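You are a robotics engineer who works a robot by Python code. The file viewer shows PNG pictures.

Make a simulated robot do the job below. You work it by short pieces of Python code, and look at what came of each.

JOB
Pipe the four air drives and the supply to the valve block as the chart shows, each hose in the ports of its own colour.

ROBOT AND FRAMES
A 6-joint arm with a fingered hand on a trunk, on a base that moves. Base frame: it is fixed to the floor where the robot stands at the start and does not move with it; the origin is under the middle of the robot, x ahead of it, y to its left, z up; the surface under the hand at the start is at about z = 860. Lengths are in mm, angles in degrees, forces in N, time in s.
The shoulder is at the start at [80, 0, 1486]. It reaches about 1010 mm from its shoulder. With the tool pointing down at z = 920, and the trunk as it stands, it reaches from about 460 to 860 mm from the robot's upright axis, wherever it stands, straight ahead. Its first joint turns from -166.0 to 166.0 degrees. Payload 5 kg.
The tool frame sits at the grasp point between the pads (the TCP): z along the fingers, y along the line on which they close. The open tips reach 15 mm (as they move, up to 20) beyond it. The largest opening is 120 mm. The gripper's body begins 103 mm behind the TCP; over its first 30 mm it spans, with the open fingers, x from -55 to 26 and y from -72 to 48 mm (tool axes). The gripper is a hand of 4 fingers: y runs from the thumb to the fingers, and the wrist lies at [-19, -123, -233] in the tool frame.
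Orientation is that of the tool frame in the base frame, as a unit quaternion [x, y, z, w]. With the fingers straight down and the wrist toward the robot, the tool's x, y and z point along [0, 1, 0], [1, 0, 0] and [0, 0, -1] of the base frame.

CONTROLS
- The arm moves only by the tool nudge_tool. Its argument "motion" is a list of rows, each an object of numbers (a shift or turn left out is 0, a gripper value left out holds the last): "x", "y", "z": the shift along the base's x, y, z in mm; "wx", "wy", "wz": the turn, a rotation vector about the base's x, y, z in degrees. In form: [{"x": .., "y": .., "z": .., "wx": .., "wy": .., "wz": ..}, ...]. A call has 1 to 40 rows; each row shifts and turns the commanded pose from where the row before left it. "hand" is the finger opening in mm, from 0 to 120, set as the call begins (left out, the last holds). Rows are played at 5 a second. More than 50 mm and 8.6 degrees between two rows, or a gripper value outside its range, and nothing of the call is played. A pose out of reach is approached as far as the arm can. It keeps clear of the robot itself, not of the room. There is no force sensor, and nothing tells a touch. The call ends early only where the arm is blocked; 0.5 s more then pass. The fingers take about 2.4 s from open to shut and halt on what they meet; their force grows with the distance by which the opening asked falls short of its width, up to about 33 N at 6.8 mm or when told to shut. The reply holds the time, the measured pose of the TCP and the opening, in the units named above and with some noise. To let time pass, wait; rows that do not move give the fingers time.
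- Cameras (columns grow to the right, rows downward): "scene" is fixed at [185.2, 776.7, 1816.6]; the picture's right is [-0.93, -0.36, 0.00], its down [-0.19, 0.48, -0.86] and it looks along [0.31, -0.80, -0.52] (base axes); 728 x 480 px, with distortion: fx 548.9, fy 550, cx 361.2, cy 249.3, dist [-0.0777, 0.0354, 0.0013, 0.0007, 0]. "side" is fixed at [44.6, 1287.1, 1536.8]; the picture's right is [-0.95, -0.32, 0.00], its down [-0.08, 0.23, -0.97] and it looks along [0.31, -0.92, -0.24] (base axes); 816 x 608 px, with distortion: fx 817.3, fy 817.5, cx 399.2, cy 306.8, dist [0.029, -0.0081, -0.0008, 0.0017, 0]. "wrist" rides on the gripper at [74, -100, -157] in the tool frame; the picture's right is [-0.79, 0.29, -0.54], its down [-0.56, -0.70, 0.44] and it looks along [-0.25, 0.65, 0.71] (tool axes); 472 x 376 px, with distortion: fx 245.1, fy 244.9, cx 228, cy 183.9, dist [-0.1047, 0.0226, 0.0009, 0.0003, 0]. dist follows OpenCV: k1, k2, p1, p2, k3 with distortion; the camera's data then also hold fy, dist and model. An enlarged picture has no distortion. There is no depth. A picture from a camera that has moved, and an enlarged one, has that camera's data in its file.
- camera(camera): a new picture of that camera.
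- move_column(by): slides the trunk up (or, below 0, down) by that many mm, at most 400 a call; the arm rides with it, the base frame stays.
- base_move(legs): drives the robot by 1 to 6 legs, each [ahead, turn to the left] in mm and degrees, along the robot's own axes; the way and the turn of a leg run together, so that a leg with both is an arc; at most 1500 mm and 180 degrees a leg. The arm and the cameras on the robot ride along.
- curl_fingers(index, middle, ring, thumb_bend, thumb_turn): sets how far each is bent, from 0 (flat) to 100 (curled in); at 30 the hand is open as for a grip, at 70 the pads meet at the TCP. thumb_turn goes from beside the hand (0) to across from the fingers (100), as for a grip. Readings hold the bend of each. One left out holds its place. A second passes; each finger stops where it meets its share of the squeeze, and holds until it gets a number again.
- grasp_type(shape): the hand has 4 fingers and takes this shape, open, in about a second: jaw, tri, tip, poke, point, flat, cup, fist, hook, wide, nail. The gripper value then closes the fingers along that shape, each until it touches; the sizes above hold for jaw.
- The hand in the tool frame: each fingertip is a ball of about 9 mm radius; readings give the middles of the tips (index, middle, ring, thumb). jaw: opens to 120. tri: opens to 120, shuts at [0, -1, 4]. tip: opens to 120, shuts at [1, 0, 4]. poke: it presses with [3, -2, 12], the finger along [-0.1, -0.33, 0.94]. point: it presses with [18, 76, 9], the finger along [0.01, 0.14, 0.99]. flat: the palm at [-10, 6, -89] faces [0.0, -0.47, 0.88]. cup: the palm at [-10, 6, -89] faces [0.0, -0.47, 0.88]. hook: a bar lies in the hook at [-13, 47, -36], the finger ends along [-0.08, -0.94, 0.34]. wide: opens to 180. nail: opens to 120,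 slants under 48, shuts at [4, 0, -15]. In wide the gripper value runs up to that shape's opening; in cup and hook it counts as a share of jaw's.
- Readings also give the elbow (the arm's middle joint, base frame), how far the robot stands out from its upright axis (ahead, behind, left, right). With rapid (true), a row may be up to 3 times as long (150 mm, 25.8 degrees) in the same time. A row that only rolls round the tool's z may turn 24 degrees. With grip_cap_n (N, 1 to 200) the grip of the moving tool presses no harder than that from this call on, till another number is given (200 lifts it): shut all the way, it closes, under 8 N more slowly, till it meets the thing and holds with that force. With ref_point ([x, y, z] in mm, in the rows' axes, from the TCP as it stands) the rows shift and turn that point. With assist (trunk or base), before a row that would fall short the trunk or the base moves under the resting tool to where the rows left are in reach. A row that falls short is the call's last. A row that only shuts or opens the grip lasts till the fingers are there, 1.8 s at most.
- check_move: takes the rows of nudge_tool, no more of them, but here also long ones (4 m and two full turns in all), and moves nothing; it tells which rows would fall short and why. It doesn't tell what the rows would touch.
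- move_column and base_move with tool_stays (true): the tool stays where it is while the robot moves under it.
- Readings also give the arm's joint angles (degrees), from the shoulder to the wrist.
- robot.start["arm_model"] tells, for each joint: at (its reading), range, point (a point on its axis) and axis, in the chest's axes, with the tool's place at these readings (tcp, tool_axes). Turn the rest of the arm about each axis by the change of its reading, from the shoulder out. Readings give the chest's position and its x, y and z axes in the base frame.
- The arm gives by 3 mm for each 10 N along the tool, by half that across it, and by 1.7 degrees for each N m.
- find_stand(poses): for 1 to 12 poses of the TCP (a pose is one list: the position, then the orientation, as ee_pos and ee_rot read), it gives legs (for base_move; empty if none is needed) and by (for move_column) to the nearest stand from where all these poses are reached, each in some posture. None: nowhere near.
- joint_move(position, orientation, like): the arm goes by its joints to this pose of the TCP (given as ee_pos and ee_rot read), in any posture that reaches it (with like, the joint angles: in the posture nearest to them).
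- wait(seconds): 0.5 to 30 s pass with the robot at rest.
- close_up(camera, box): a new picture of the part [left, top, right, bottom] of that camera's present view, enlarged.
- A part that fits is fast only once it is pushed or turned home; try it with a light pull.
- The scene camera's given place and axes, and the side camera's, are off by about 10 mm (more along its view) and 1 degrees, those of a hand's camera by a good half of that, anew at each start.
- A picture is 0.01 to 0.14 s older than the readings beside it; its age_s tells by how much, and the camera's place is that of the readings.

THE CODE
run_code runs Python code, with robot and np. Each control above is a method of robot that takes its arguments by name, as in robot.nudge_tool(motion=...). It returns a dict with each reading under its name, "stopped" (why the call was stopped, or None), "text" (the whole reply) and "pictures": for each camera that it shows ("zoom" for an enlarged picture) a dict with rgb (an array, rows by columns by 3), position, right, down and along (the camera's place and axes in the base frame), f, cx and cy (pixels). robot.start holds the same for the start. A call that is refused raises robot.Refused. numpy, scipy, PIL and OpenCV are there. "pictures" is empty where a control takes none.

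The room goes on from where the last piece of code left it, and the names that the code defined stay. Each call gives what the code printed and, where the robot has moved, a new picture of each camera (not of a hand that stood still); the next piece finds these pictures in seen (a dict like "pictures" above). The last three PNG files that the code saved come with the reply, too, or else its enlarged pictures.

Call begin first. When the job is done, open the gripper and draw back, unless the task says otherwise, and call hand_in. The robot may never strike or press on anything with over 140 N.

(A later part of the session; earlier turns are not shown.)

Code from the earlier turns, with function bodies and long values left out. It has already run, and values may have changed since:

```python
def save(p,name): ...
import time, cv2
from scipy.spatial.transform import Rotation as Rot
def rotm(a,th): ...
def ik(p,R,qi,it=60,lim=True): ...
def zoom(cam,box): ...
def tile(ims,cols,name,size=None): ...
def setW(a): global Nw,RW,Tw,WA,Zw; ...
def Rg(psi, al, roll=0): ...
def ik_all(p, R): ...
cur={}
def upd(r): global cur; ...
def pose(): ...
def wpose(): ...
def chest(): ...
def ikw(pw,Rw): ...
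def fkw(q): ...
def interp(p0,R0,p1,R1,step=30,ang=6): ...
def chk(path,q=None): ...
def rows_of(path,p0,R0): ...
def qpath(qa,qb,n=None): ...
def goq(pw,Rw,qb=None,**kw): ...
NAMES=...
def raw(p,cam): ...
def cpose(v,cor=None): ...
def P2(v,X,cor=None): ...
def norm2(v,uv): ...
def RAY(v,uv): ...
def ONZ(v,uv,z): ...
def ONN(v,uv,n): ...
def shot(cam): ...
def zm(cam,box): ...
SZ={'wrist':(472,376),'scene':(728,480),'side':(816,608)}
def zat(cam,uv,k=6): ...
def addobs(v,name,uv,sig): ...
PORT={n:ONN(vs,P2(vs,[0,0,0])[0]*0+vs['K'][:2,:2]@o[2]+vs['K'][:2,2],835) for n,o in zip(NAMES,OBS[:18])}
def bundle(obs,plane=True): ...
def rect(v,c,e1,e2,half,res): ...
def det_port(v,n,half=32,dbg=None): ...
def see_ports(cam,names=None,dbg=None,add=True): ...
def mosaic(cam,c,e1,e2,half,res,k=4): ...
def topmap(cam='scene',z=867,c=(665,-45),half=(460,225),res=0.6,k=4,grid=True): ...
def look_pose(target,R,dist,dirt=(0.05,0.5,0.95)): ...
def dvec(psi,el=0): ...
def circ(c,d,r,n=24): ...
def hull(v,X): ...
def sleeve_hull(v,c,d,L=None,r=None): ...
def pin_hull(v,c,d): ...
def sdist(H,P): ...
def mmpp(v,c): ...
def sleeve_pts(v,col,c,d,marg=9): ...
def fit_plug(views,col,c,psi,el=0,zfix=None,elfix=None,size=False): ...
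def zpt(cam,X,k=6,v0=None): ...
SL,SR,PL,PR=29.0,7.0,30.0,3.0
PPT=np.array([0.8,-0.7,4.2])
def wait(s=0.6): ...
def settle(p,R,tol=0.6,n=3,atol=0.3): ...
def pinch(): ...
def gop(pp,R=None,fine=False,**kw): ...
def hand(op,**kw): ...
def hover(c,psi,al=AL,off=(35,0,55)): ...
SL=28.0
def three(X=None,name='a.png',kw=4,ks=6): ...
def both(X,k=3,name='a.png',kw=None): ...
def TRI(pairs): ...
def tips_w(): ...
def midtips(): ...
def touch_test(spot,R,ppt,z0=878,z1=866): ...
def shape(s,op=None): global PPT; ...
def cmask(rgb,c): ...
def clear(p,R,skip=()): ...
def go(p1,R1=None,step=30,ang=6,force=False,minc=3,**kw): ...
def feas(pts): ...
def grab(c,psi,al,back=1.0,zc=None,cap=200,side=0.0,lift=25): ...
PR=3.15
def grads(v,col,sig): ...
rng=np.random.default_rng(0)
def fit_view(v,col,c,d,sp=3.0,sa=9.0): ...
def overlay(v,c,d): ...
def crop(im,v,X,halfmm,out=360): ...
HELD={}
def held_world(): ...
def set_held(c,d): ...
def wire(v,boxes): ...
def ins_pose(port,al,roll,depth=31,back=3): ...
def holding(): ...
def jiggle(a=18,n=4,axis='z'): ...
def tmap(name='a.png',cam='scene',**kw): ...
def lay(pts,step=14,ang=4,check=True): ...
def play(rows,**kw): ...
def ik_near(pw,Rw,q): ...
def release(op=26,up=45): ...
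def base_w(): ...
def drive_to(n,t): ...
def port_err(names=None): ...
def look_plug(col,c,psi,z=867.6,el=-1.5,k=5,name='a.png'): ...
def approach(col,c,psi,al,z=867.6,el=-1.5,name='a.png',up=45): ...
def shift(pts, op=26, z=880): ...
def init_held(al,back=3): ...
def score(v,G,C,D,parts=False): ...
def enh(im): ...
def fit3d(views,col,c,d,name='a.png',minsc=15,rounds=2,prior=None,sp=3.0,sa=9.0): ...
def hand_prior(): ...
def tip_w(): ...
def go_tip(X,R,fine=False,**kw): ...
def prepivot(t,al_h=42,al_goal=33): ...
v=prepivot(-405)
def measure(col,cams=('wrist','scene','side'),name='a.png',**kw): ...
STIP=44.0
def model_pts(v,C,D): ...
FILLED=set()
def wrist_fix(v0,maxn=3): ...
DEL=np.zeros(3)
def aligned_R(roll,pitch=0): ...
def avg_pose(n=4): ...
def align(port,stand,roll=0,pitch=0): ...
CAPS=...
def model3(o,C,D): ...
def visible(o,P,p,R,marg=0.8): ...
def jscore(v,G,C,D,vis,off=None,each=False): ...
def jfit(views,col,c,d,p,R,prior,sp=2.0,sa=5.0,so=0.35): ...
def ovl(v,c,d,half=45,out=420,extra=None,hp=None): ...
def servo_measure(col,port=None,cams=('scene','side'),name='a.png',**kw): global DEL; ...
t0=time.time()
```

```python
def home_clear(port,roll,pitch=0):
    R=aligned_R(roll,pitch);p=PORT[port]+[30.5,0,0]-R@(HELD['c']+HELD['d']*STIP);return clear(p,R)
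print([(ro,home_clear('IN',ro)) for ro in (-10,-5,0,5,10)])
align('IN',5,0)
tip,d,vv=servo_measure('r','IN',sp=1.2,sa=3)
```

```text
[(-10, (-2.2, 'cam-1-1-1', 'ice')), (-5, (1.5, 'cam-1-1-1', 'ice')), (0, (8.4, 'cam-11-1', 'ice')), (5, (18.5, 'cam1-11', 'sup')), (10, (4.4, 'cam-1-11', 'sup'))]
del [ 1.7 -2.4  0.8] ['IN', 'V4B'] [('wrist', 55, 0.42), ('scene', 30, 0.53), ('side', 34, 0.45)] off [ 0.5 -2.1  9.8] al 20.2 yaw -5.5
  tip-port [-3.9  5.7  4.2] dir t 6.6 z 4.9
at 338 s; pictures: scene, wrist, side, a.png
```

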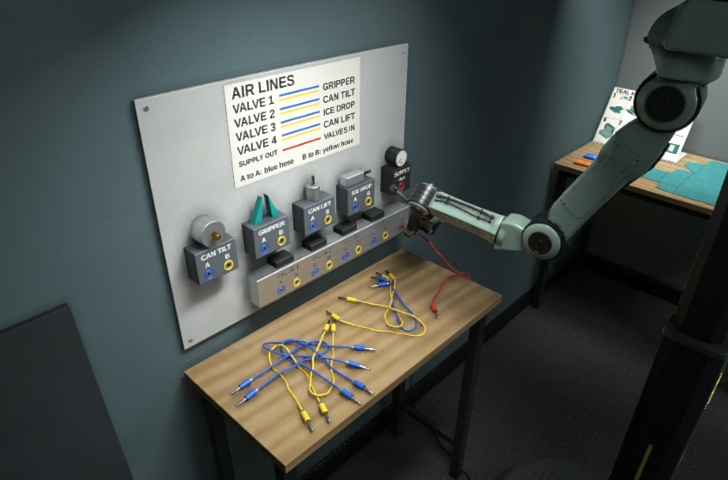

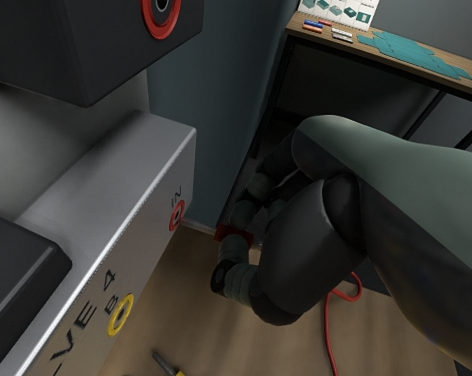

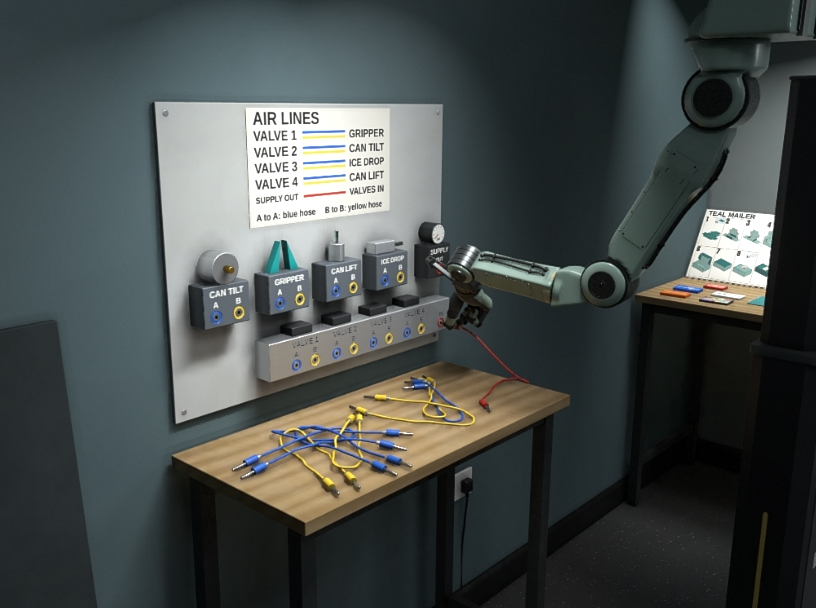

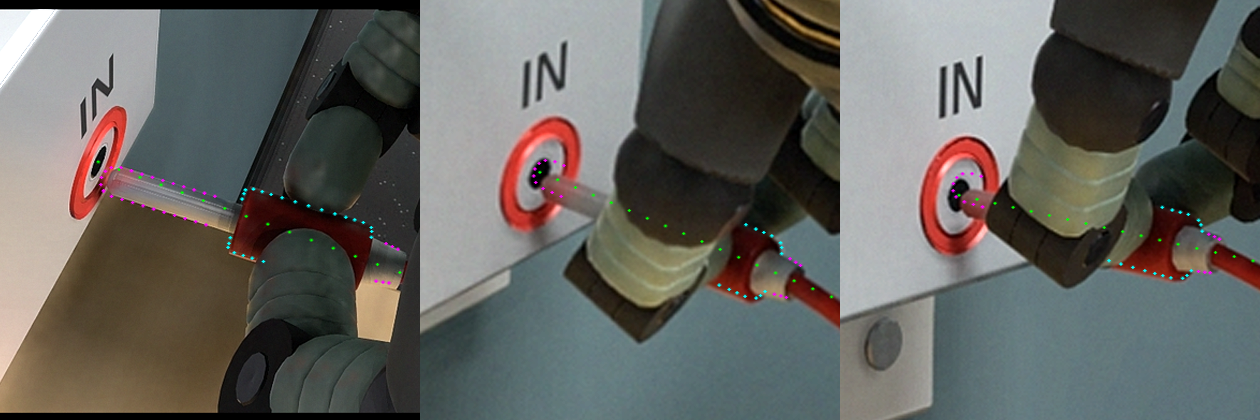

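```python
def jfit(views,col,c,d,p,R,prior,sp=2.0,sa=5.0,so=0.35,wp=0.2):
    e1=np.cross(d,[0,0,1.]);e1/=np.linalg.norm(e1);e2=np.cross(d,e1);nv=len(views)
    sd0=np.r_[[sp]*3,[sa]*2,[so]*(2*(nv-1))]
    def mk(X):
        D=d+np.outer(np.tan(np.radians(X[:,3])),e1)+np.outer(np.tan(np.radians(X[:,4])),e2);return c+X[:,:3],D/np.linalg.norm(D,axis=1)[:,None]
    mu=np.zeros(len(sd0));cov=np.diag(sd0**2)
    for sig,n,its in (((1.3,2500,3),(0.7,1000,4),(0.35,700,5)) if wp<0.5 else ((0.7,1000,3),(0.35,700,5))):
        Gs=[grads(v,col,sig/mmpp(v,c)) for v in views];C,D=mk(mu[None])
        vis=[visible(cpose(v)[0],model3(cpose(v)[0],C,D)[0][0],p,R,0.0) for v in views]
        for it in range(its):
            X=rng.multivariate_normal(mu,cov,n);X[0]=mu;C,D=mk(X)
            s=-wp*((X[:,:5]/sd0[:5])**2).sum(1)-0.4*((X[:,5:]/so)**2).sum(1)-0.4*(prior(C,D)**2).sum(1)
            for i,v in enumerate(views): s=s+jscore(v,Gs[i],C,D,vis[i],None if i==0 else X[:,3+2*i:5+2*i])
            el=X[np.argsort(-s)[:50]];mu=el.mean(0);cov=np.cov(el.T)*1.4+np.diag(np.r_[[.15]*3,[.3]*2,[.08]*(2*(nv-1))]**2)*sig*2
    C,D=mk(mu[None])
    info=[(v['cam'][:2],int(vis[i].sum()),round(float(jscore(v,Gs[i],C,D,vis[i],None if i==0 else mu[None,3+2*i:5+2*i],True)[0]),2)) for i,v in enumerate(views)]
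    return C[0],D[0],info
def servo_measure(col,port=None,cams=('scene','side'),name='a.png',track=False,**kw):
    global DEL
    if track: kw=dict(dict(sp=1.0,sa=1.3,wp=0.8),**kw)
    v0=shot('wrist');p,R=wpose();dl,used=wrist_fix(v0)
    if used: DEL=dl
    c=p+DEL+R@HELD['c'];d=R@HELD['d']
    vw=zat('wrist',P2(v0,c-DEL+d*15)[0],3.4);vw['o'],vw['M']=v0['o']+RW@DEL,v0['M']
    vs_=[vw]+[zpt(k,c+d*15,6) for k in cams]
    def pr(C,D):
        cc=(C-p-DEL)@R-PPT;dd=D@R;up=np.cross(dd,[0,1,0])
        return np.stack([(cc[:,1]+1.5)/1.5,((cc*up).sum(1)-5.5)/2.0,dd[:,1]/0.08],1)
    c,d,info=jfit(vs_,col,c,d,p+DEL,R,pr,**kw)
    HELD['c']=R.T@(c-p-DEL);HELD['d']=R.T@d;D=HELD['d'];tip=c+d*STIP
    ex=None if port is None else np.array([PORT[port]+[-k,0,0] for k in range(0,86,5)])
    if name: tile([ovl(v,c,d,extra=ex,hp=(p+DEL,R)) for v in vs_],len(vs_),name)
    print('del',DEL.round(1),used,info,'off',(HELD['c']-PPT).round(1),'al %.1f yaw %.1f'%(np.degrees(np.arctan2(D[2],D[0])),np.degrees(np.arcsin(D[1]))))
    if port: print('  tip-port',(tip-PORT[port]).round(1),'dir t %.1f z %.1f'%tuple(np.degrees(np.arcsin(d[1:]))))
    return tip,d,vs_
HELD['c']=PPT+np.array([-0.7,-0.4,8.0]);HELD['d']=np.array([np.cos(np.radians(25)),0.016,np.sin(np.radians(25))])
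for i in range(2): tip,d,vv=servo_measure('r','IN',track=True)
```

```text
del [ 1.7 -2.4  0.8] ['IN', 'V4B'] [('wr', 55, 0.42), ('sc', 31, 0.49), ('si', 35, 0.47)] off [-0.3 -2.2 10.1] al 25.0 yaw -1.3
  tip-port [-4.1  2.6 -0.1] dir t 2.4 z 0.1
del [ 1.7 -2.4  0.8] ['IN', 'V4B'] [('wr', 55, 0.47), ('sc', 31, 0.47), ('si', 35, 0.47)] off [-0.3 -1.6 10.4] al 24.8 yaw -2.2
  tip-port [-4.   2.7 -0.3] dir t 3.3 z 0.3
at 338 s; pictures: a.png
```

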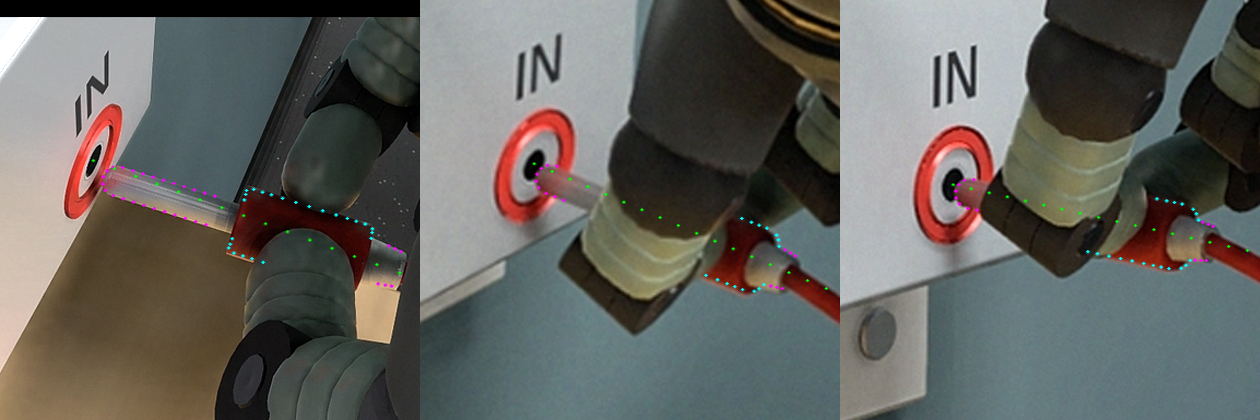

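```python
def correct(port,tip,d,stand,gain_a=0.8):
    p,R=wpose();rv=np.cross(d,[1,0,0])*gain_a;Q=Rot.from_rotvec(rv).as_matrix()
    tgt=PORT[port]+[-stand,0,0];p1=tgt-DEL-Q@(tip-DEL-p)
    play(rows_of(interp(p,R,p1,Q@R,4,2),p,R)+[{}]);wait(0.6)
correct('IN',tip,d,4)
tip,d,vv=servo_measure('r','IN',track=True)
```

```text
del [ 2.  -0.8 -0.1] ['IN', 'V4B'] [('wr', 57, 0.42), ('sc', 24, 0.36), ('si', 33, 0.44)] off [-0.5 -0.2  9.4] al 24.7 yaw -2.5
  tip-port [-3.9 -0.4 -0.4] dir t 0.7 z 0.4
at 339 s; pictures: scene, wrist, side, a.png
```

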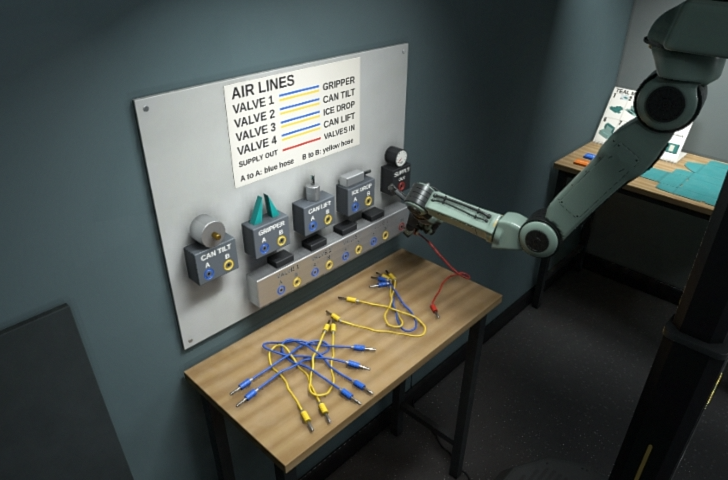

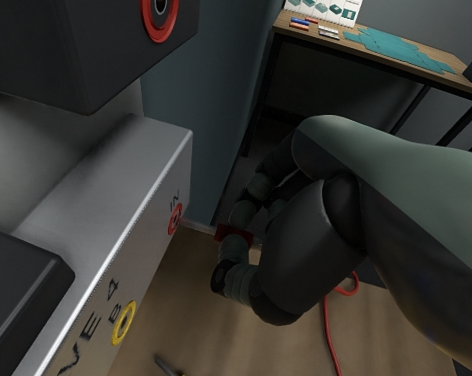

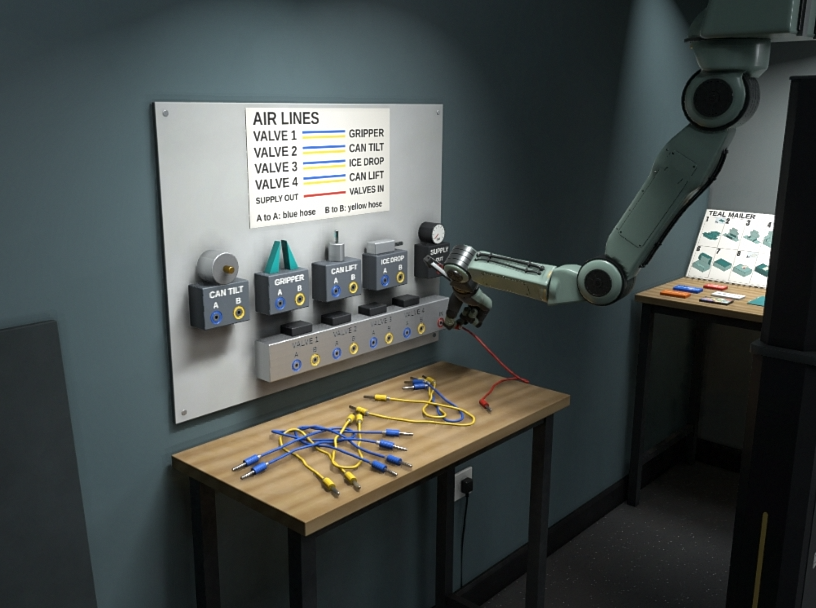

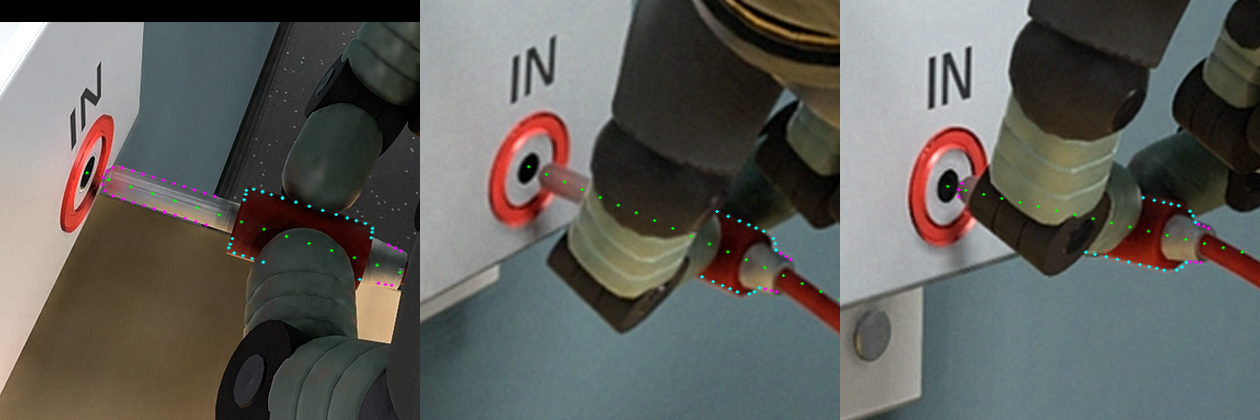

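```python
def wrow(dn=0,dt=0,dz=0):
    d=RW@np.array([dn,dt,dz],float);return dict(x=float(d[0]),y=float(d[1]),z=float(d[2]))
def push(dist,step=2.0):
    p0,R0=wpose();n=int(np.ceil(abs(dist)/step));play([wrow(dist/n)]*n+[{}]);wait(0.5);p,R=wpose()
    print('push',dist,'moved',(p-p0).round(1),'rot',np.degrees(Rot.from_matrix(R@R0.T).as_rotvec()).round(1),cur['opening'],cur['fingertips'][0],cur['fingertips'][3])
    return p-p0
def port_look(port,name='a.png',cams=('wrist','scene','side'),half=42):
    ims=[]
    for k in cams:
        X=PORT[port]+[-20,0,0];v=zpt(k,X-(DEL if k=='wrist' else 0),3.4 if k=='wrist' else 6)
        if k=='wrist': v['o']=v['o']+RW@DEL
        im=enh(crop(v['rgb'],v,X,half,420)).copy();u=P2(v,X)[0];kk=420/(2*half/mmpp(v,X))
        for p in P2(v,np.array([PORT[port]+[-s,0,0] for s in (0,28,36)])): cv2.circle(im,tuple(np.round((p-u)*kk+210).astype(int).tolist()),2,(0,255,0),-1)
        ims.append(im)
    if name: tile(ims,len(ims),name)
    return ims
p,R=wpose();print(clear(p+DEL+[35,0,0],R))
push(14);_=port_look('IN')
```

```text
(6.0, 'cam-11-1', 'ice')
push 14 moved [13.8  0.2 -1. ] rot [0. 0. 0.] 6.1 [5.7, 10.2, -15.4] [4.0, -16.2, -17.0]
at 341 s; pictures: scene, wrist, side, a.png
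```

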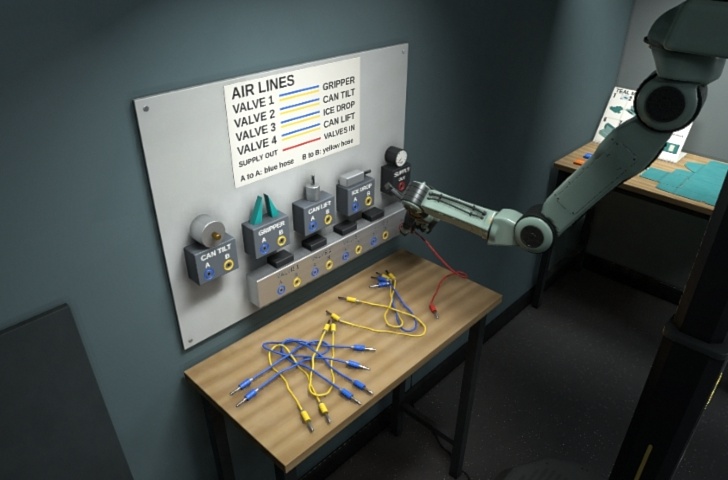

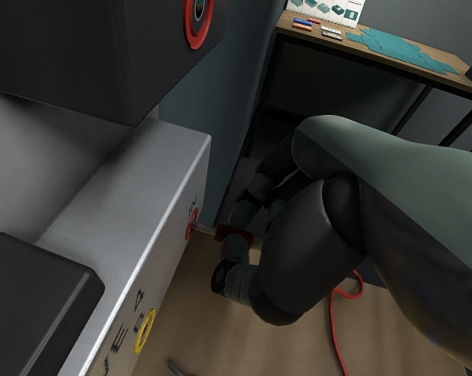

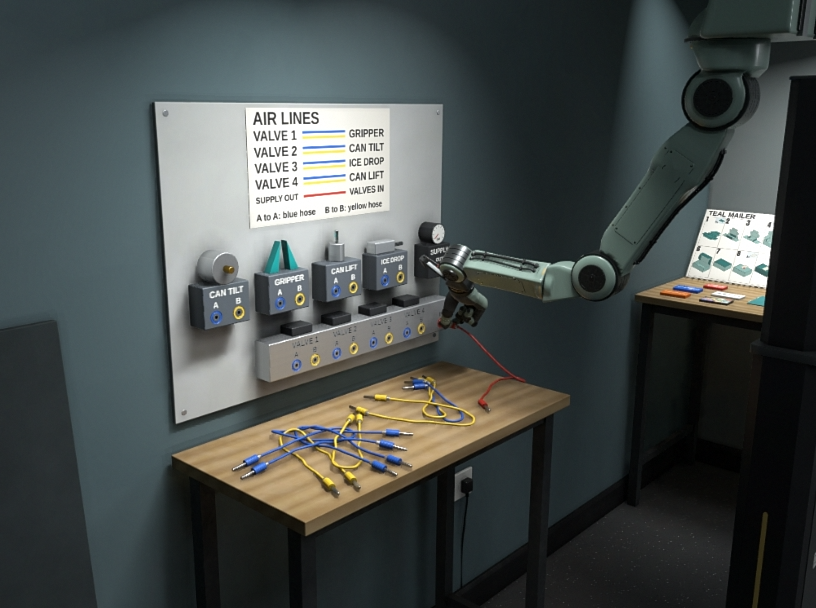

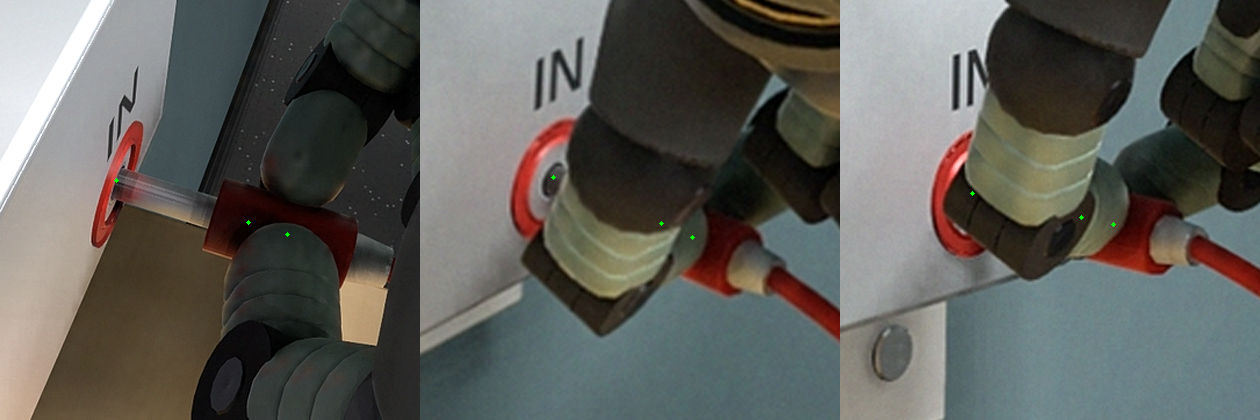

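```python
def turn_about(X,rv_deg):
    p,R=wpose();Q=Rot.from_rotvec(np.radians(rv_deg)).as_matrix();X=np.array(X,float)
    play(rows_of(interp(p,R,X+Q@(p-X),Q@R,3,1.5),p,R)+[{}])
turn_about(held_world()[0],[2,0,0])
ims=[]
push(10);push(6);ims+=port_look('IN',None,('wrist','side'));push(4);push(3);ims+=port_look('IN',None,('wrist','side'))
tile(ims,4,'a.png',380);print(clear(wpose()[0]+DEL,wpose()[1]))
```

```text
push 10 moved [7.8 0.2 0.2] rot [-0.1  0.1  0.1] 5.8 [5.0, 10.8, -15.2] [4.0, -16.2, -17.0]
push 6 moved [1.7 0.1 0.2] rot [ 0.   0.  -0.1] 5.8 [5.0, 10.8, -15.2] [2.8, -14.4, -17.0]
push 4 moved [6.8 0.3 0.1] rot [0. 0. 0.] 5.7 [5.0, 10.8, -15.2] [2.8, -14.4, -17.0]
push 3 moved [ 1.1 -0.5  0. ] rot [-0.1 -0.1  0.1] 5.7 [5.0, 10.8, -15.2] [2.8, -14.4, -17.0]
(12.9, 'cam-11-1', 'ice')
at 348 s; pictures: scene, wrist, side, a.png
```

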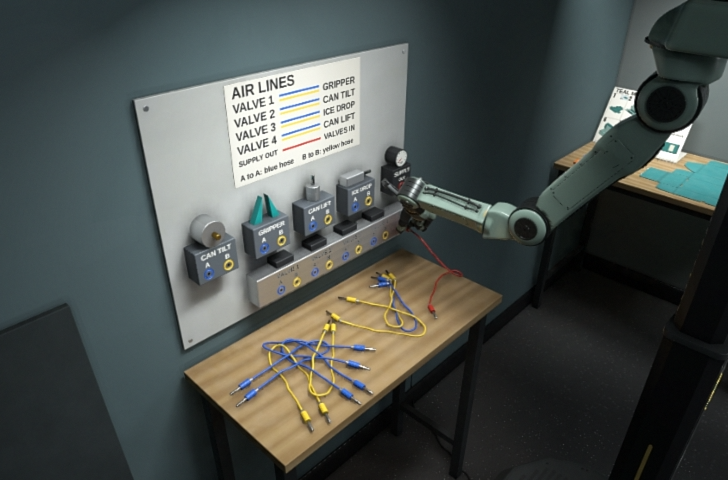

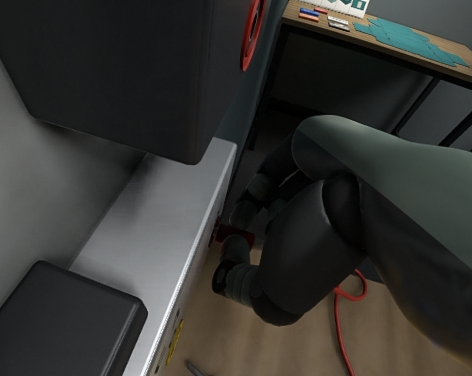

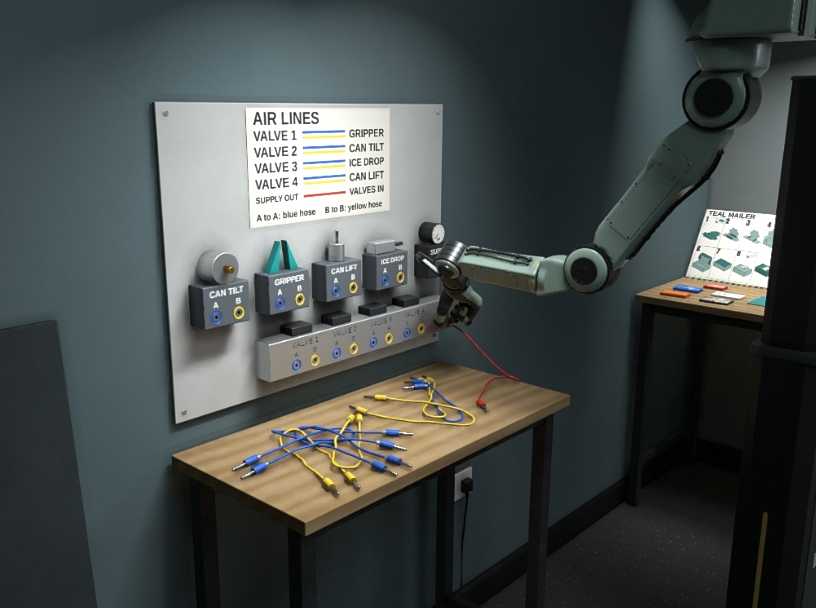

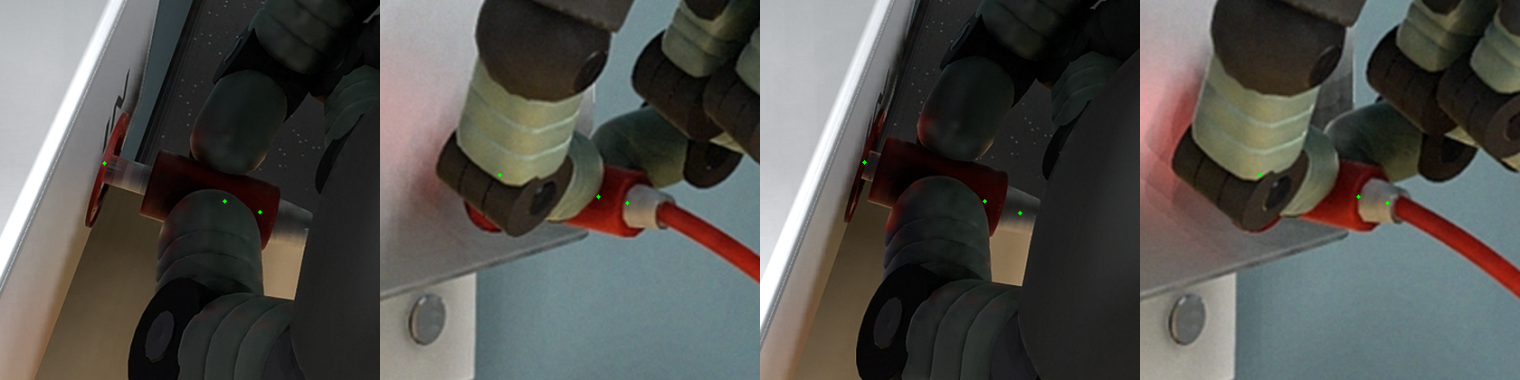

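```python
ims=[]
push(3);ims+=port_look('IN',None,('wrist','side'),30);push(3);ims+=port_look('IN',None,('wrist','side'),30)
tile(ims,4,'a.png',380);print(clear(wpose()[0]+DEL,wpose()[1]))
```

```text
push 3 moved [ 3.5  1.  -0.5] rot [0. 0. 0.] 5.7 [5.0, 10.8, -15.2] [2.8, -14.4, -17.0]
push 3 moved [ 1.8 -0.8  1. ] rot [ 0.2  0.  -0.1] 5.7 [5.0, 10.8, -15.2] [3.1, -15.5, -16.7]
(12.3, 'cam-11-1', 'ice')
at 351 s; pictures: scene, wrist, side, a.png
```

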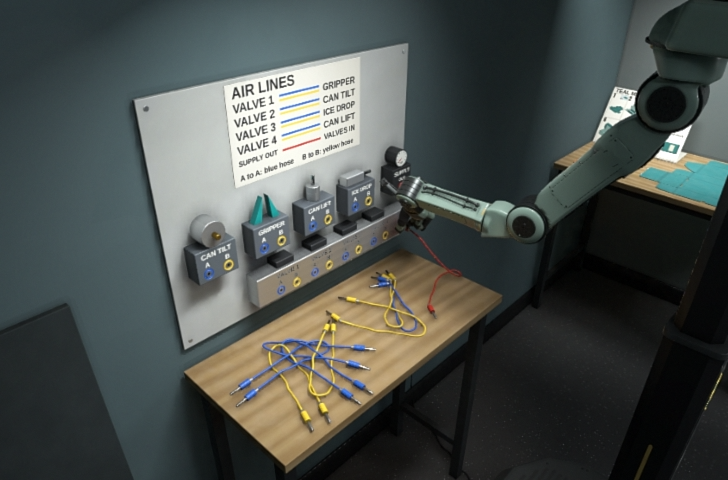

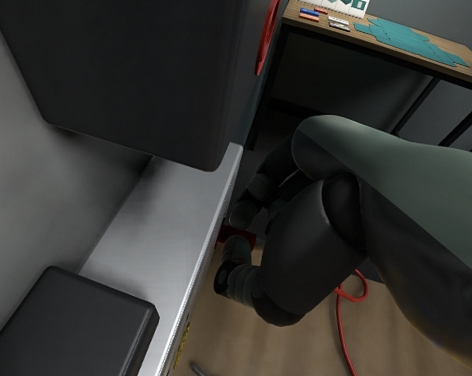

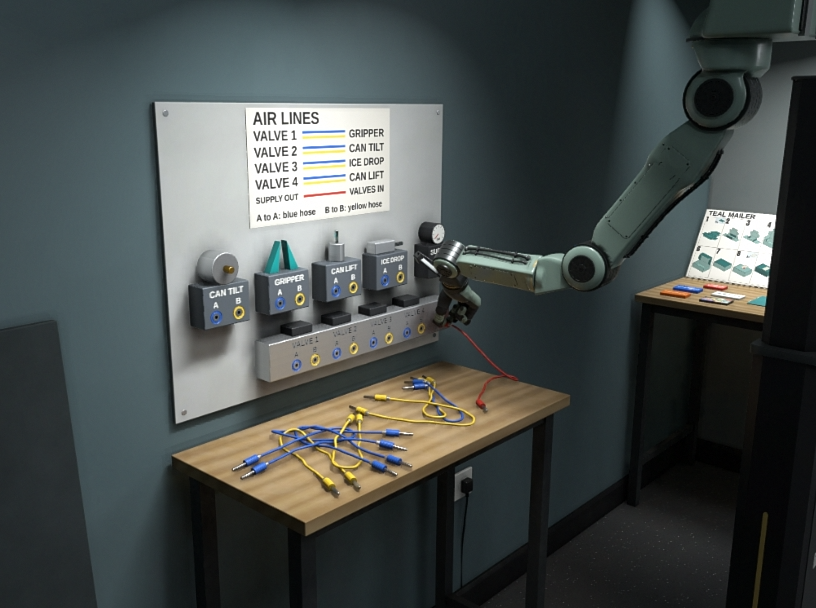

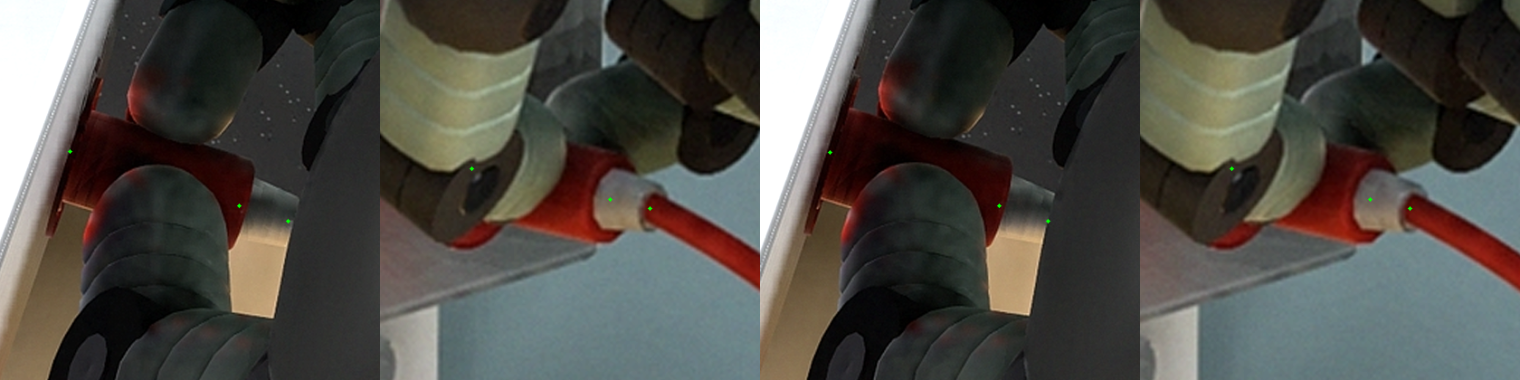

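```python
ims=[]
push(-8);ims+=port_look('IN',None,('wrist','side'),30);push(-3.5);ims+=port_look('IN',None,('wrist','side'),30)
tile(ims,4,'a.png',380)
```

```text
push -8 moved [-1.6  0.4 -1. ] rot [-0.1 -0.  -0. ] 4.6 [6.1, 9.7, -13.7] [4.3, -15.2, -16.6]
push -3.5 moved [-0.4  0.1  0. ] rot [-0.  -0.1  0.1] 4.4 [6.1, 9.7, -13.7] [2.2, -14.9, -15.7]
at 354 s; pictures: scene, wrist, side, a.png
```

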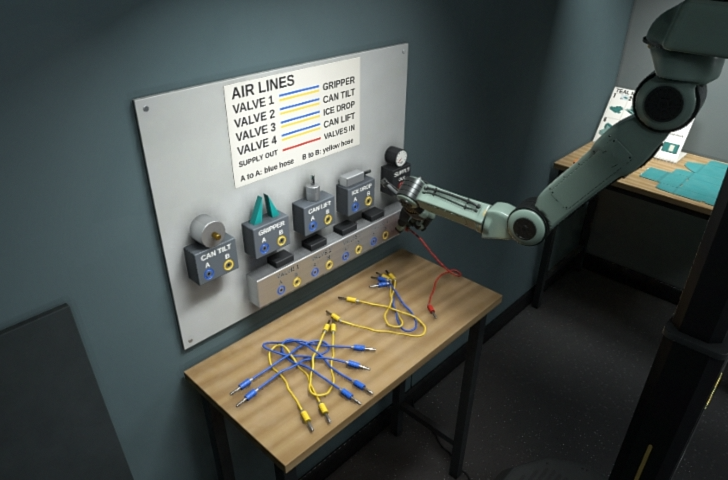

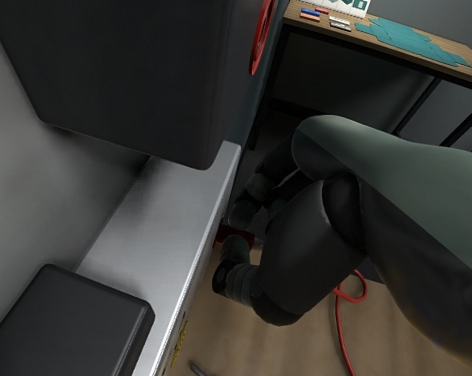

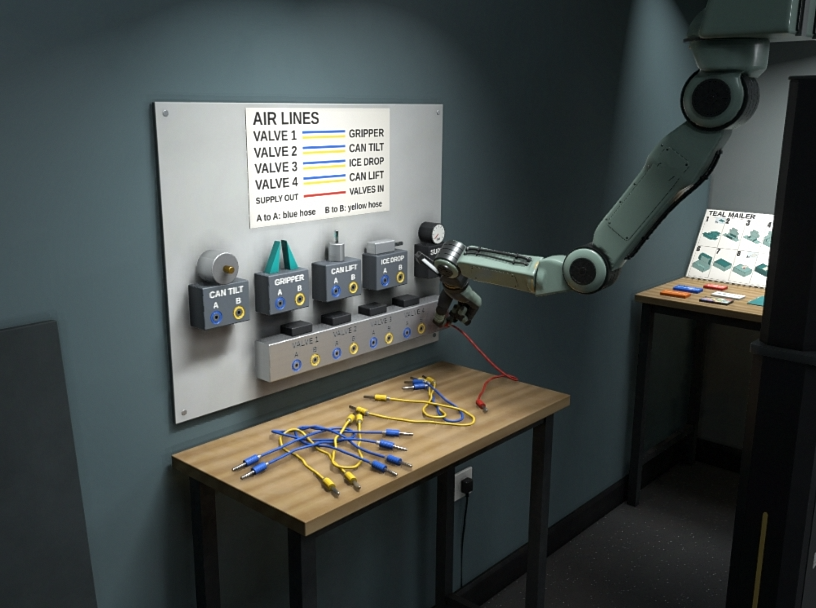

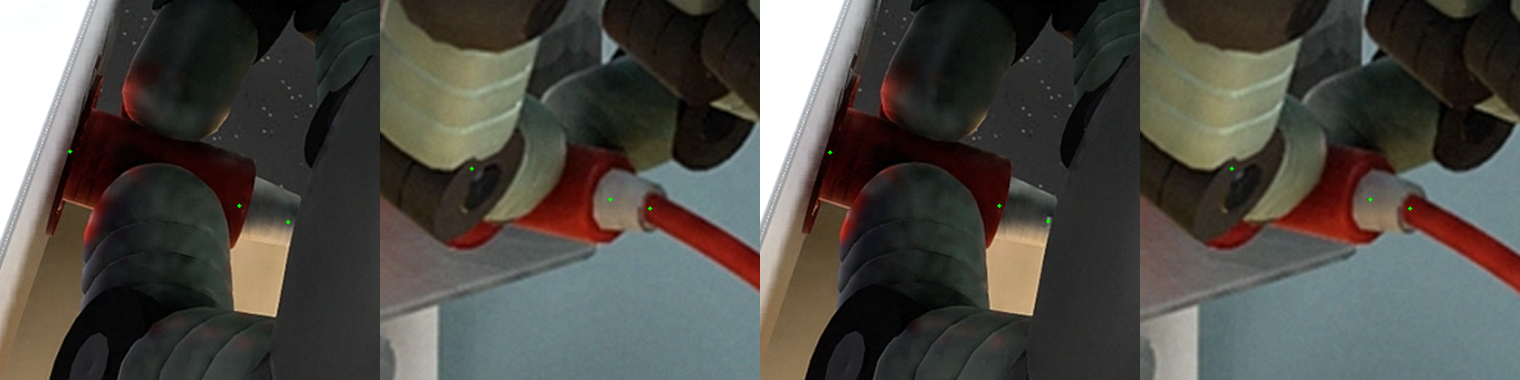

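```python
def let_go(op=24):
    hand(op,grip_cap_n=200)
    p,R=wpose();up=R@np.array([np.sin(np.radians(25)),0,-np.cos(np.radians(25))]) # square to the plug, toward the palm
    d=up*22+np.array([-8,0,0]);play([wrow(*(d/4))]*4+[wrow(-14,0,5)]*4+[{}])
push(2.5);let_go();FILLED.add('IN')
gop([640,-400,1060],Rg(60,25))
def seat(port,name='a.png'):
    return port_look(port,name,('scene','side'),32)
_=seat('IN','b.png')
tmap(c=(660,-300),half=(220,220),res=0.6)
```

```text
push 2.5 moved [ 0.1  0.1 -0.1] rot [ 0.   0.1 -0.1] 4.5 [6.1, 9.7, -13.7] [2.8, -14.7, -16.1]
opening 24.7 [4.5, 22.2, -14.1] [3.3, -21.8, -16.4]
at 362 s; pictures: scene, wrist, side, b.png, a.png
```

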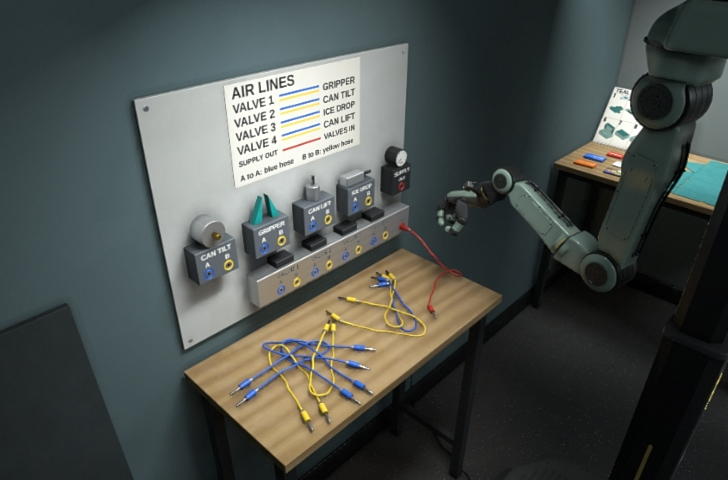

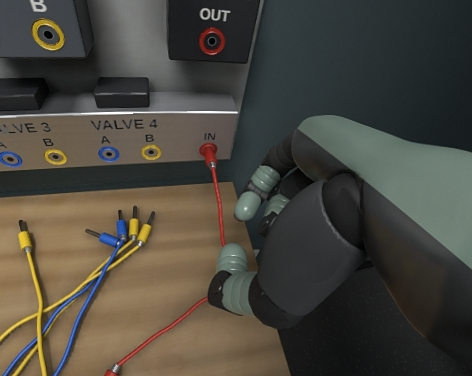

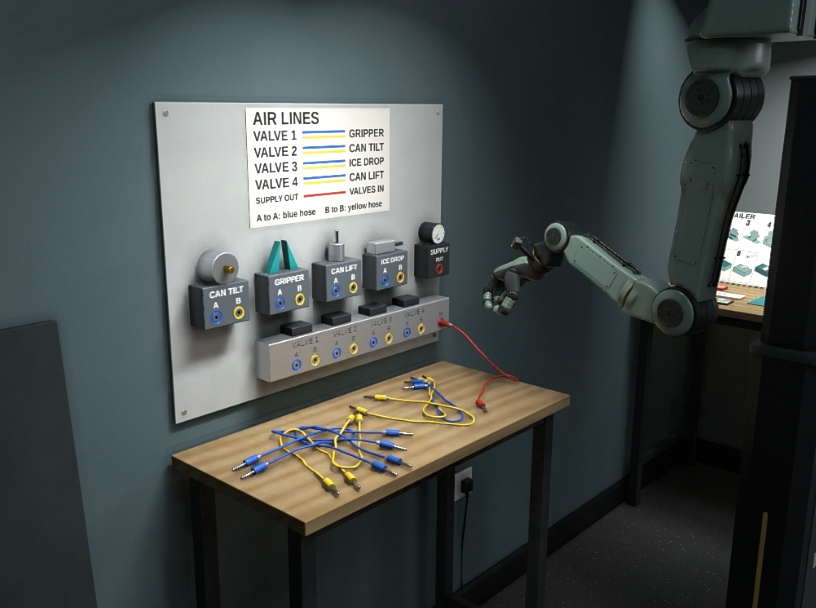

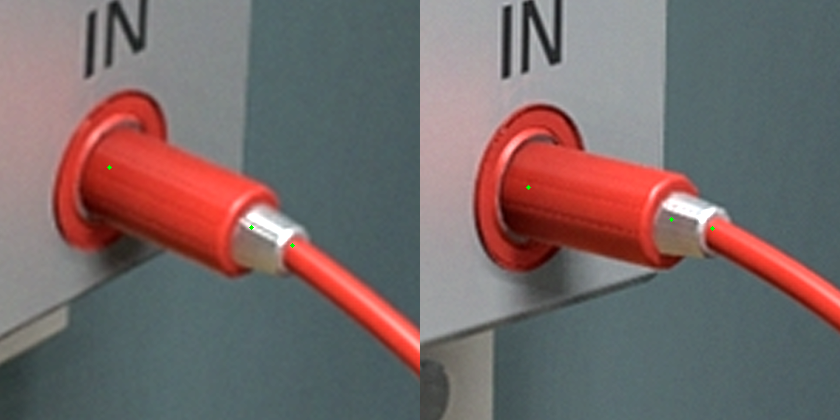

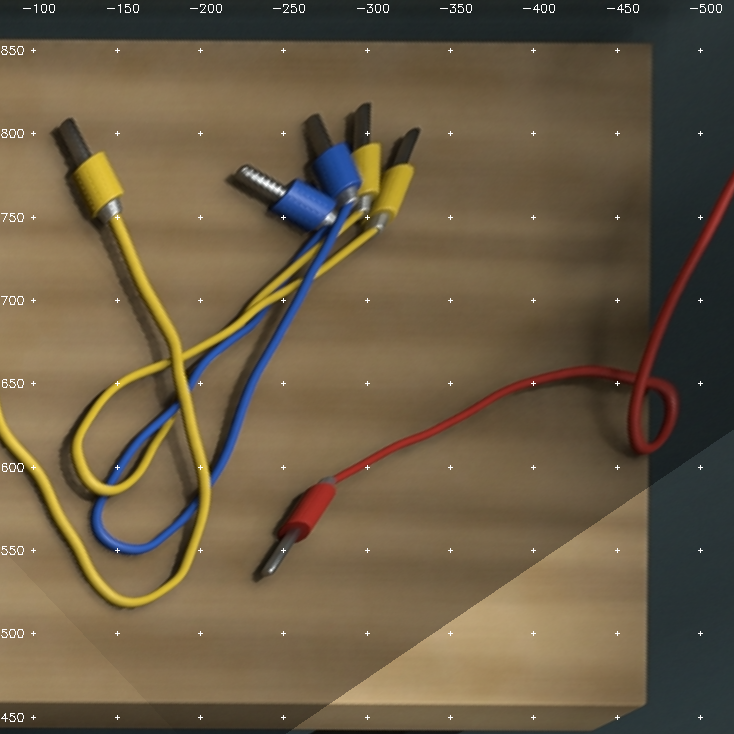

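```python
def init_held(al,back=3):
    a=np.radians(al);d=np.array([np.cos(a),0,np.sin(a)]);HELD.update(c=PPT+back*d+4.5*np.array([-np.sin(a),0,np.cos(a)])+[0,-1.5,0],d=d)
shape('nail',26)
gop([600,-300,960],Rg(120,22))
c,psi=approach('r',[573,-263],147,22,name='a.png',z=868.3,el=-4)
grab(c,psi,22,back=3,lift=24);init_held(18)
v=zpt('wrist',pinch(),3.4);save(v,'b.png')
```

```text
opening 25.6 [4.3, 21.9, -13.5] [2.6, -22.6, -17.1]
plug [ 570.8 -265.7  868.3  144.9   -4. ] err 0.09
down [-0.5  1.  -0. ]
closed 7.7 [6.5, 10.7, -15.3] [2.6, -16.1, -17.3]
lifted 7.2 [4.8, 10.8, -15.1] [2.6, -16.1, -17.3]
at 376 s; pictures: scene, wrist, side, a.png, b.png
```

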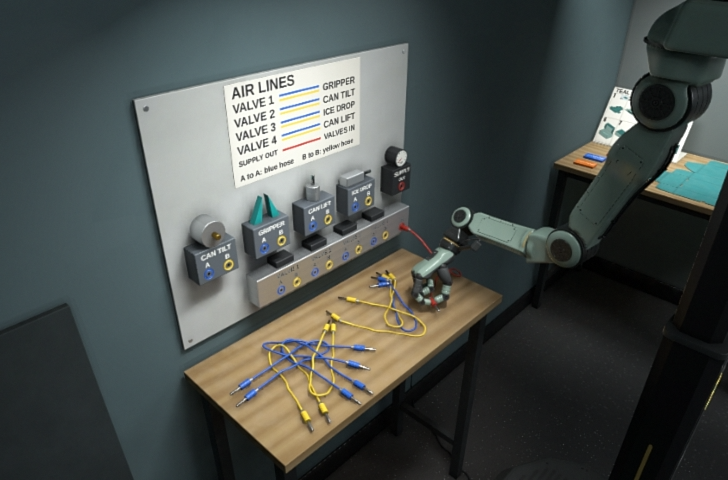

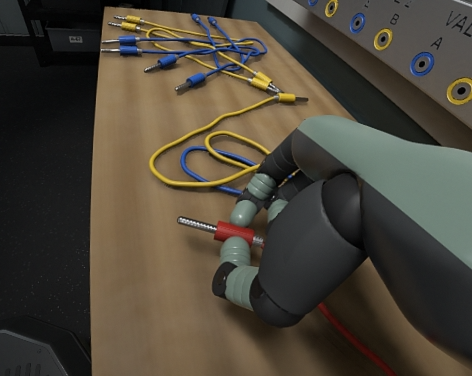

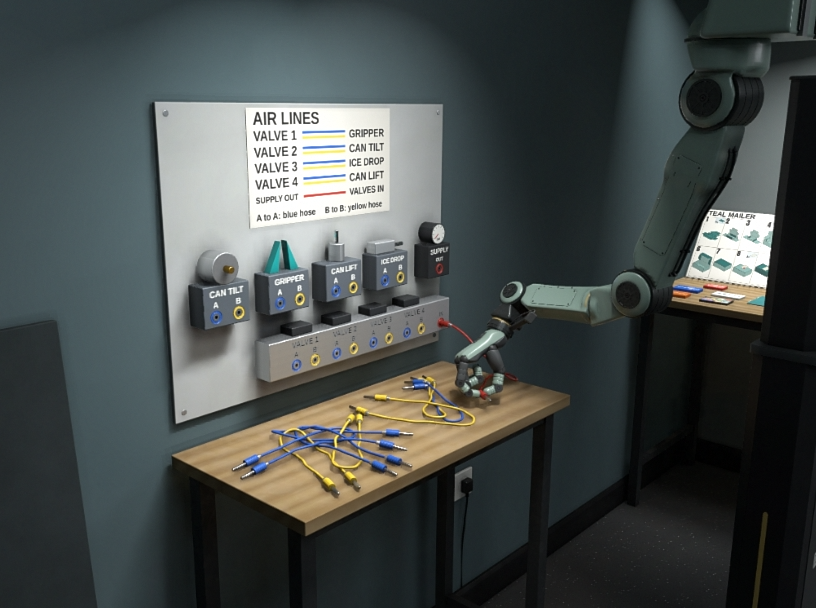

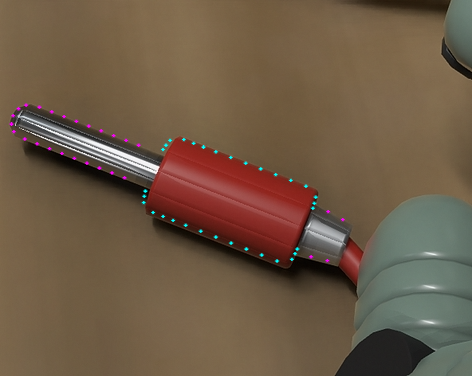

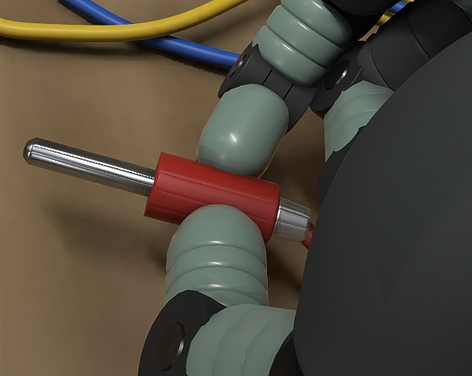

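```python
P=[([590,-275,960],Rg(120,25)),([640,-310,1060],Rg(70,25)),([700,-380,1135],Rg(25,20))]
feas(P);lay(P,step=14,ang=5)
go_tip(PORT['sup']+[-32,0,0],Rg(15,18,8),step=12);wait(0.8);print(cur['opening'])
tip,d,vv=servo_measure('r','sup',sp=2.5,sa=6)
print([(ro,home_clear('sup',ro)) for ro in (0,5,10,15,20)])
```

```text
[ 590 -275  960] margin 24 jump 6 [  9.   6.   0.  91.  41. -80. -32.] (48.1, 'rPIP', 'table')
[ 640 -310 1060] margin 17 jump 7 [  1.  -1.   0. 115.   8. -71.  28.] (109.8, 'rPIP', 'table')
[ 700 -380 1135] margin 18 jump 7 [ -7.  15.   0. 111. -29. -94.  69.] (82.9, 'iPIP', 'sup')
5.3
del [ 1.7 -1.  -7.9] ['sup', 'V4B', 'V4A'] [('wr', 59, 0.24), ('sc', 39, 0.63), ('si', 41, 0.75)] off [ 5.4 -2.1  0.2] al 19.6 yaw -1.7
  tip-port [-27.7   0.8  -2. ] dir t 16.8 z -1.5
[(0, (22.7, 'tMCP', 'sup')), (5, (21.3, 'tMCP', 'sup')), (10, (20.2, 'tMCP', 'sup')), (15, (19.5, 'tMCP', 'sup')), (20, (19.3, 'tMCP', 'sup'))]
at 384 s; pictures: scene, wrist, side, a.png
```

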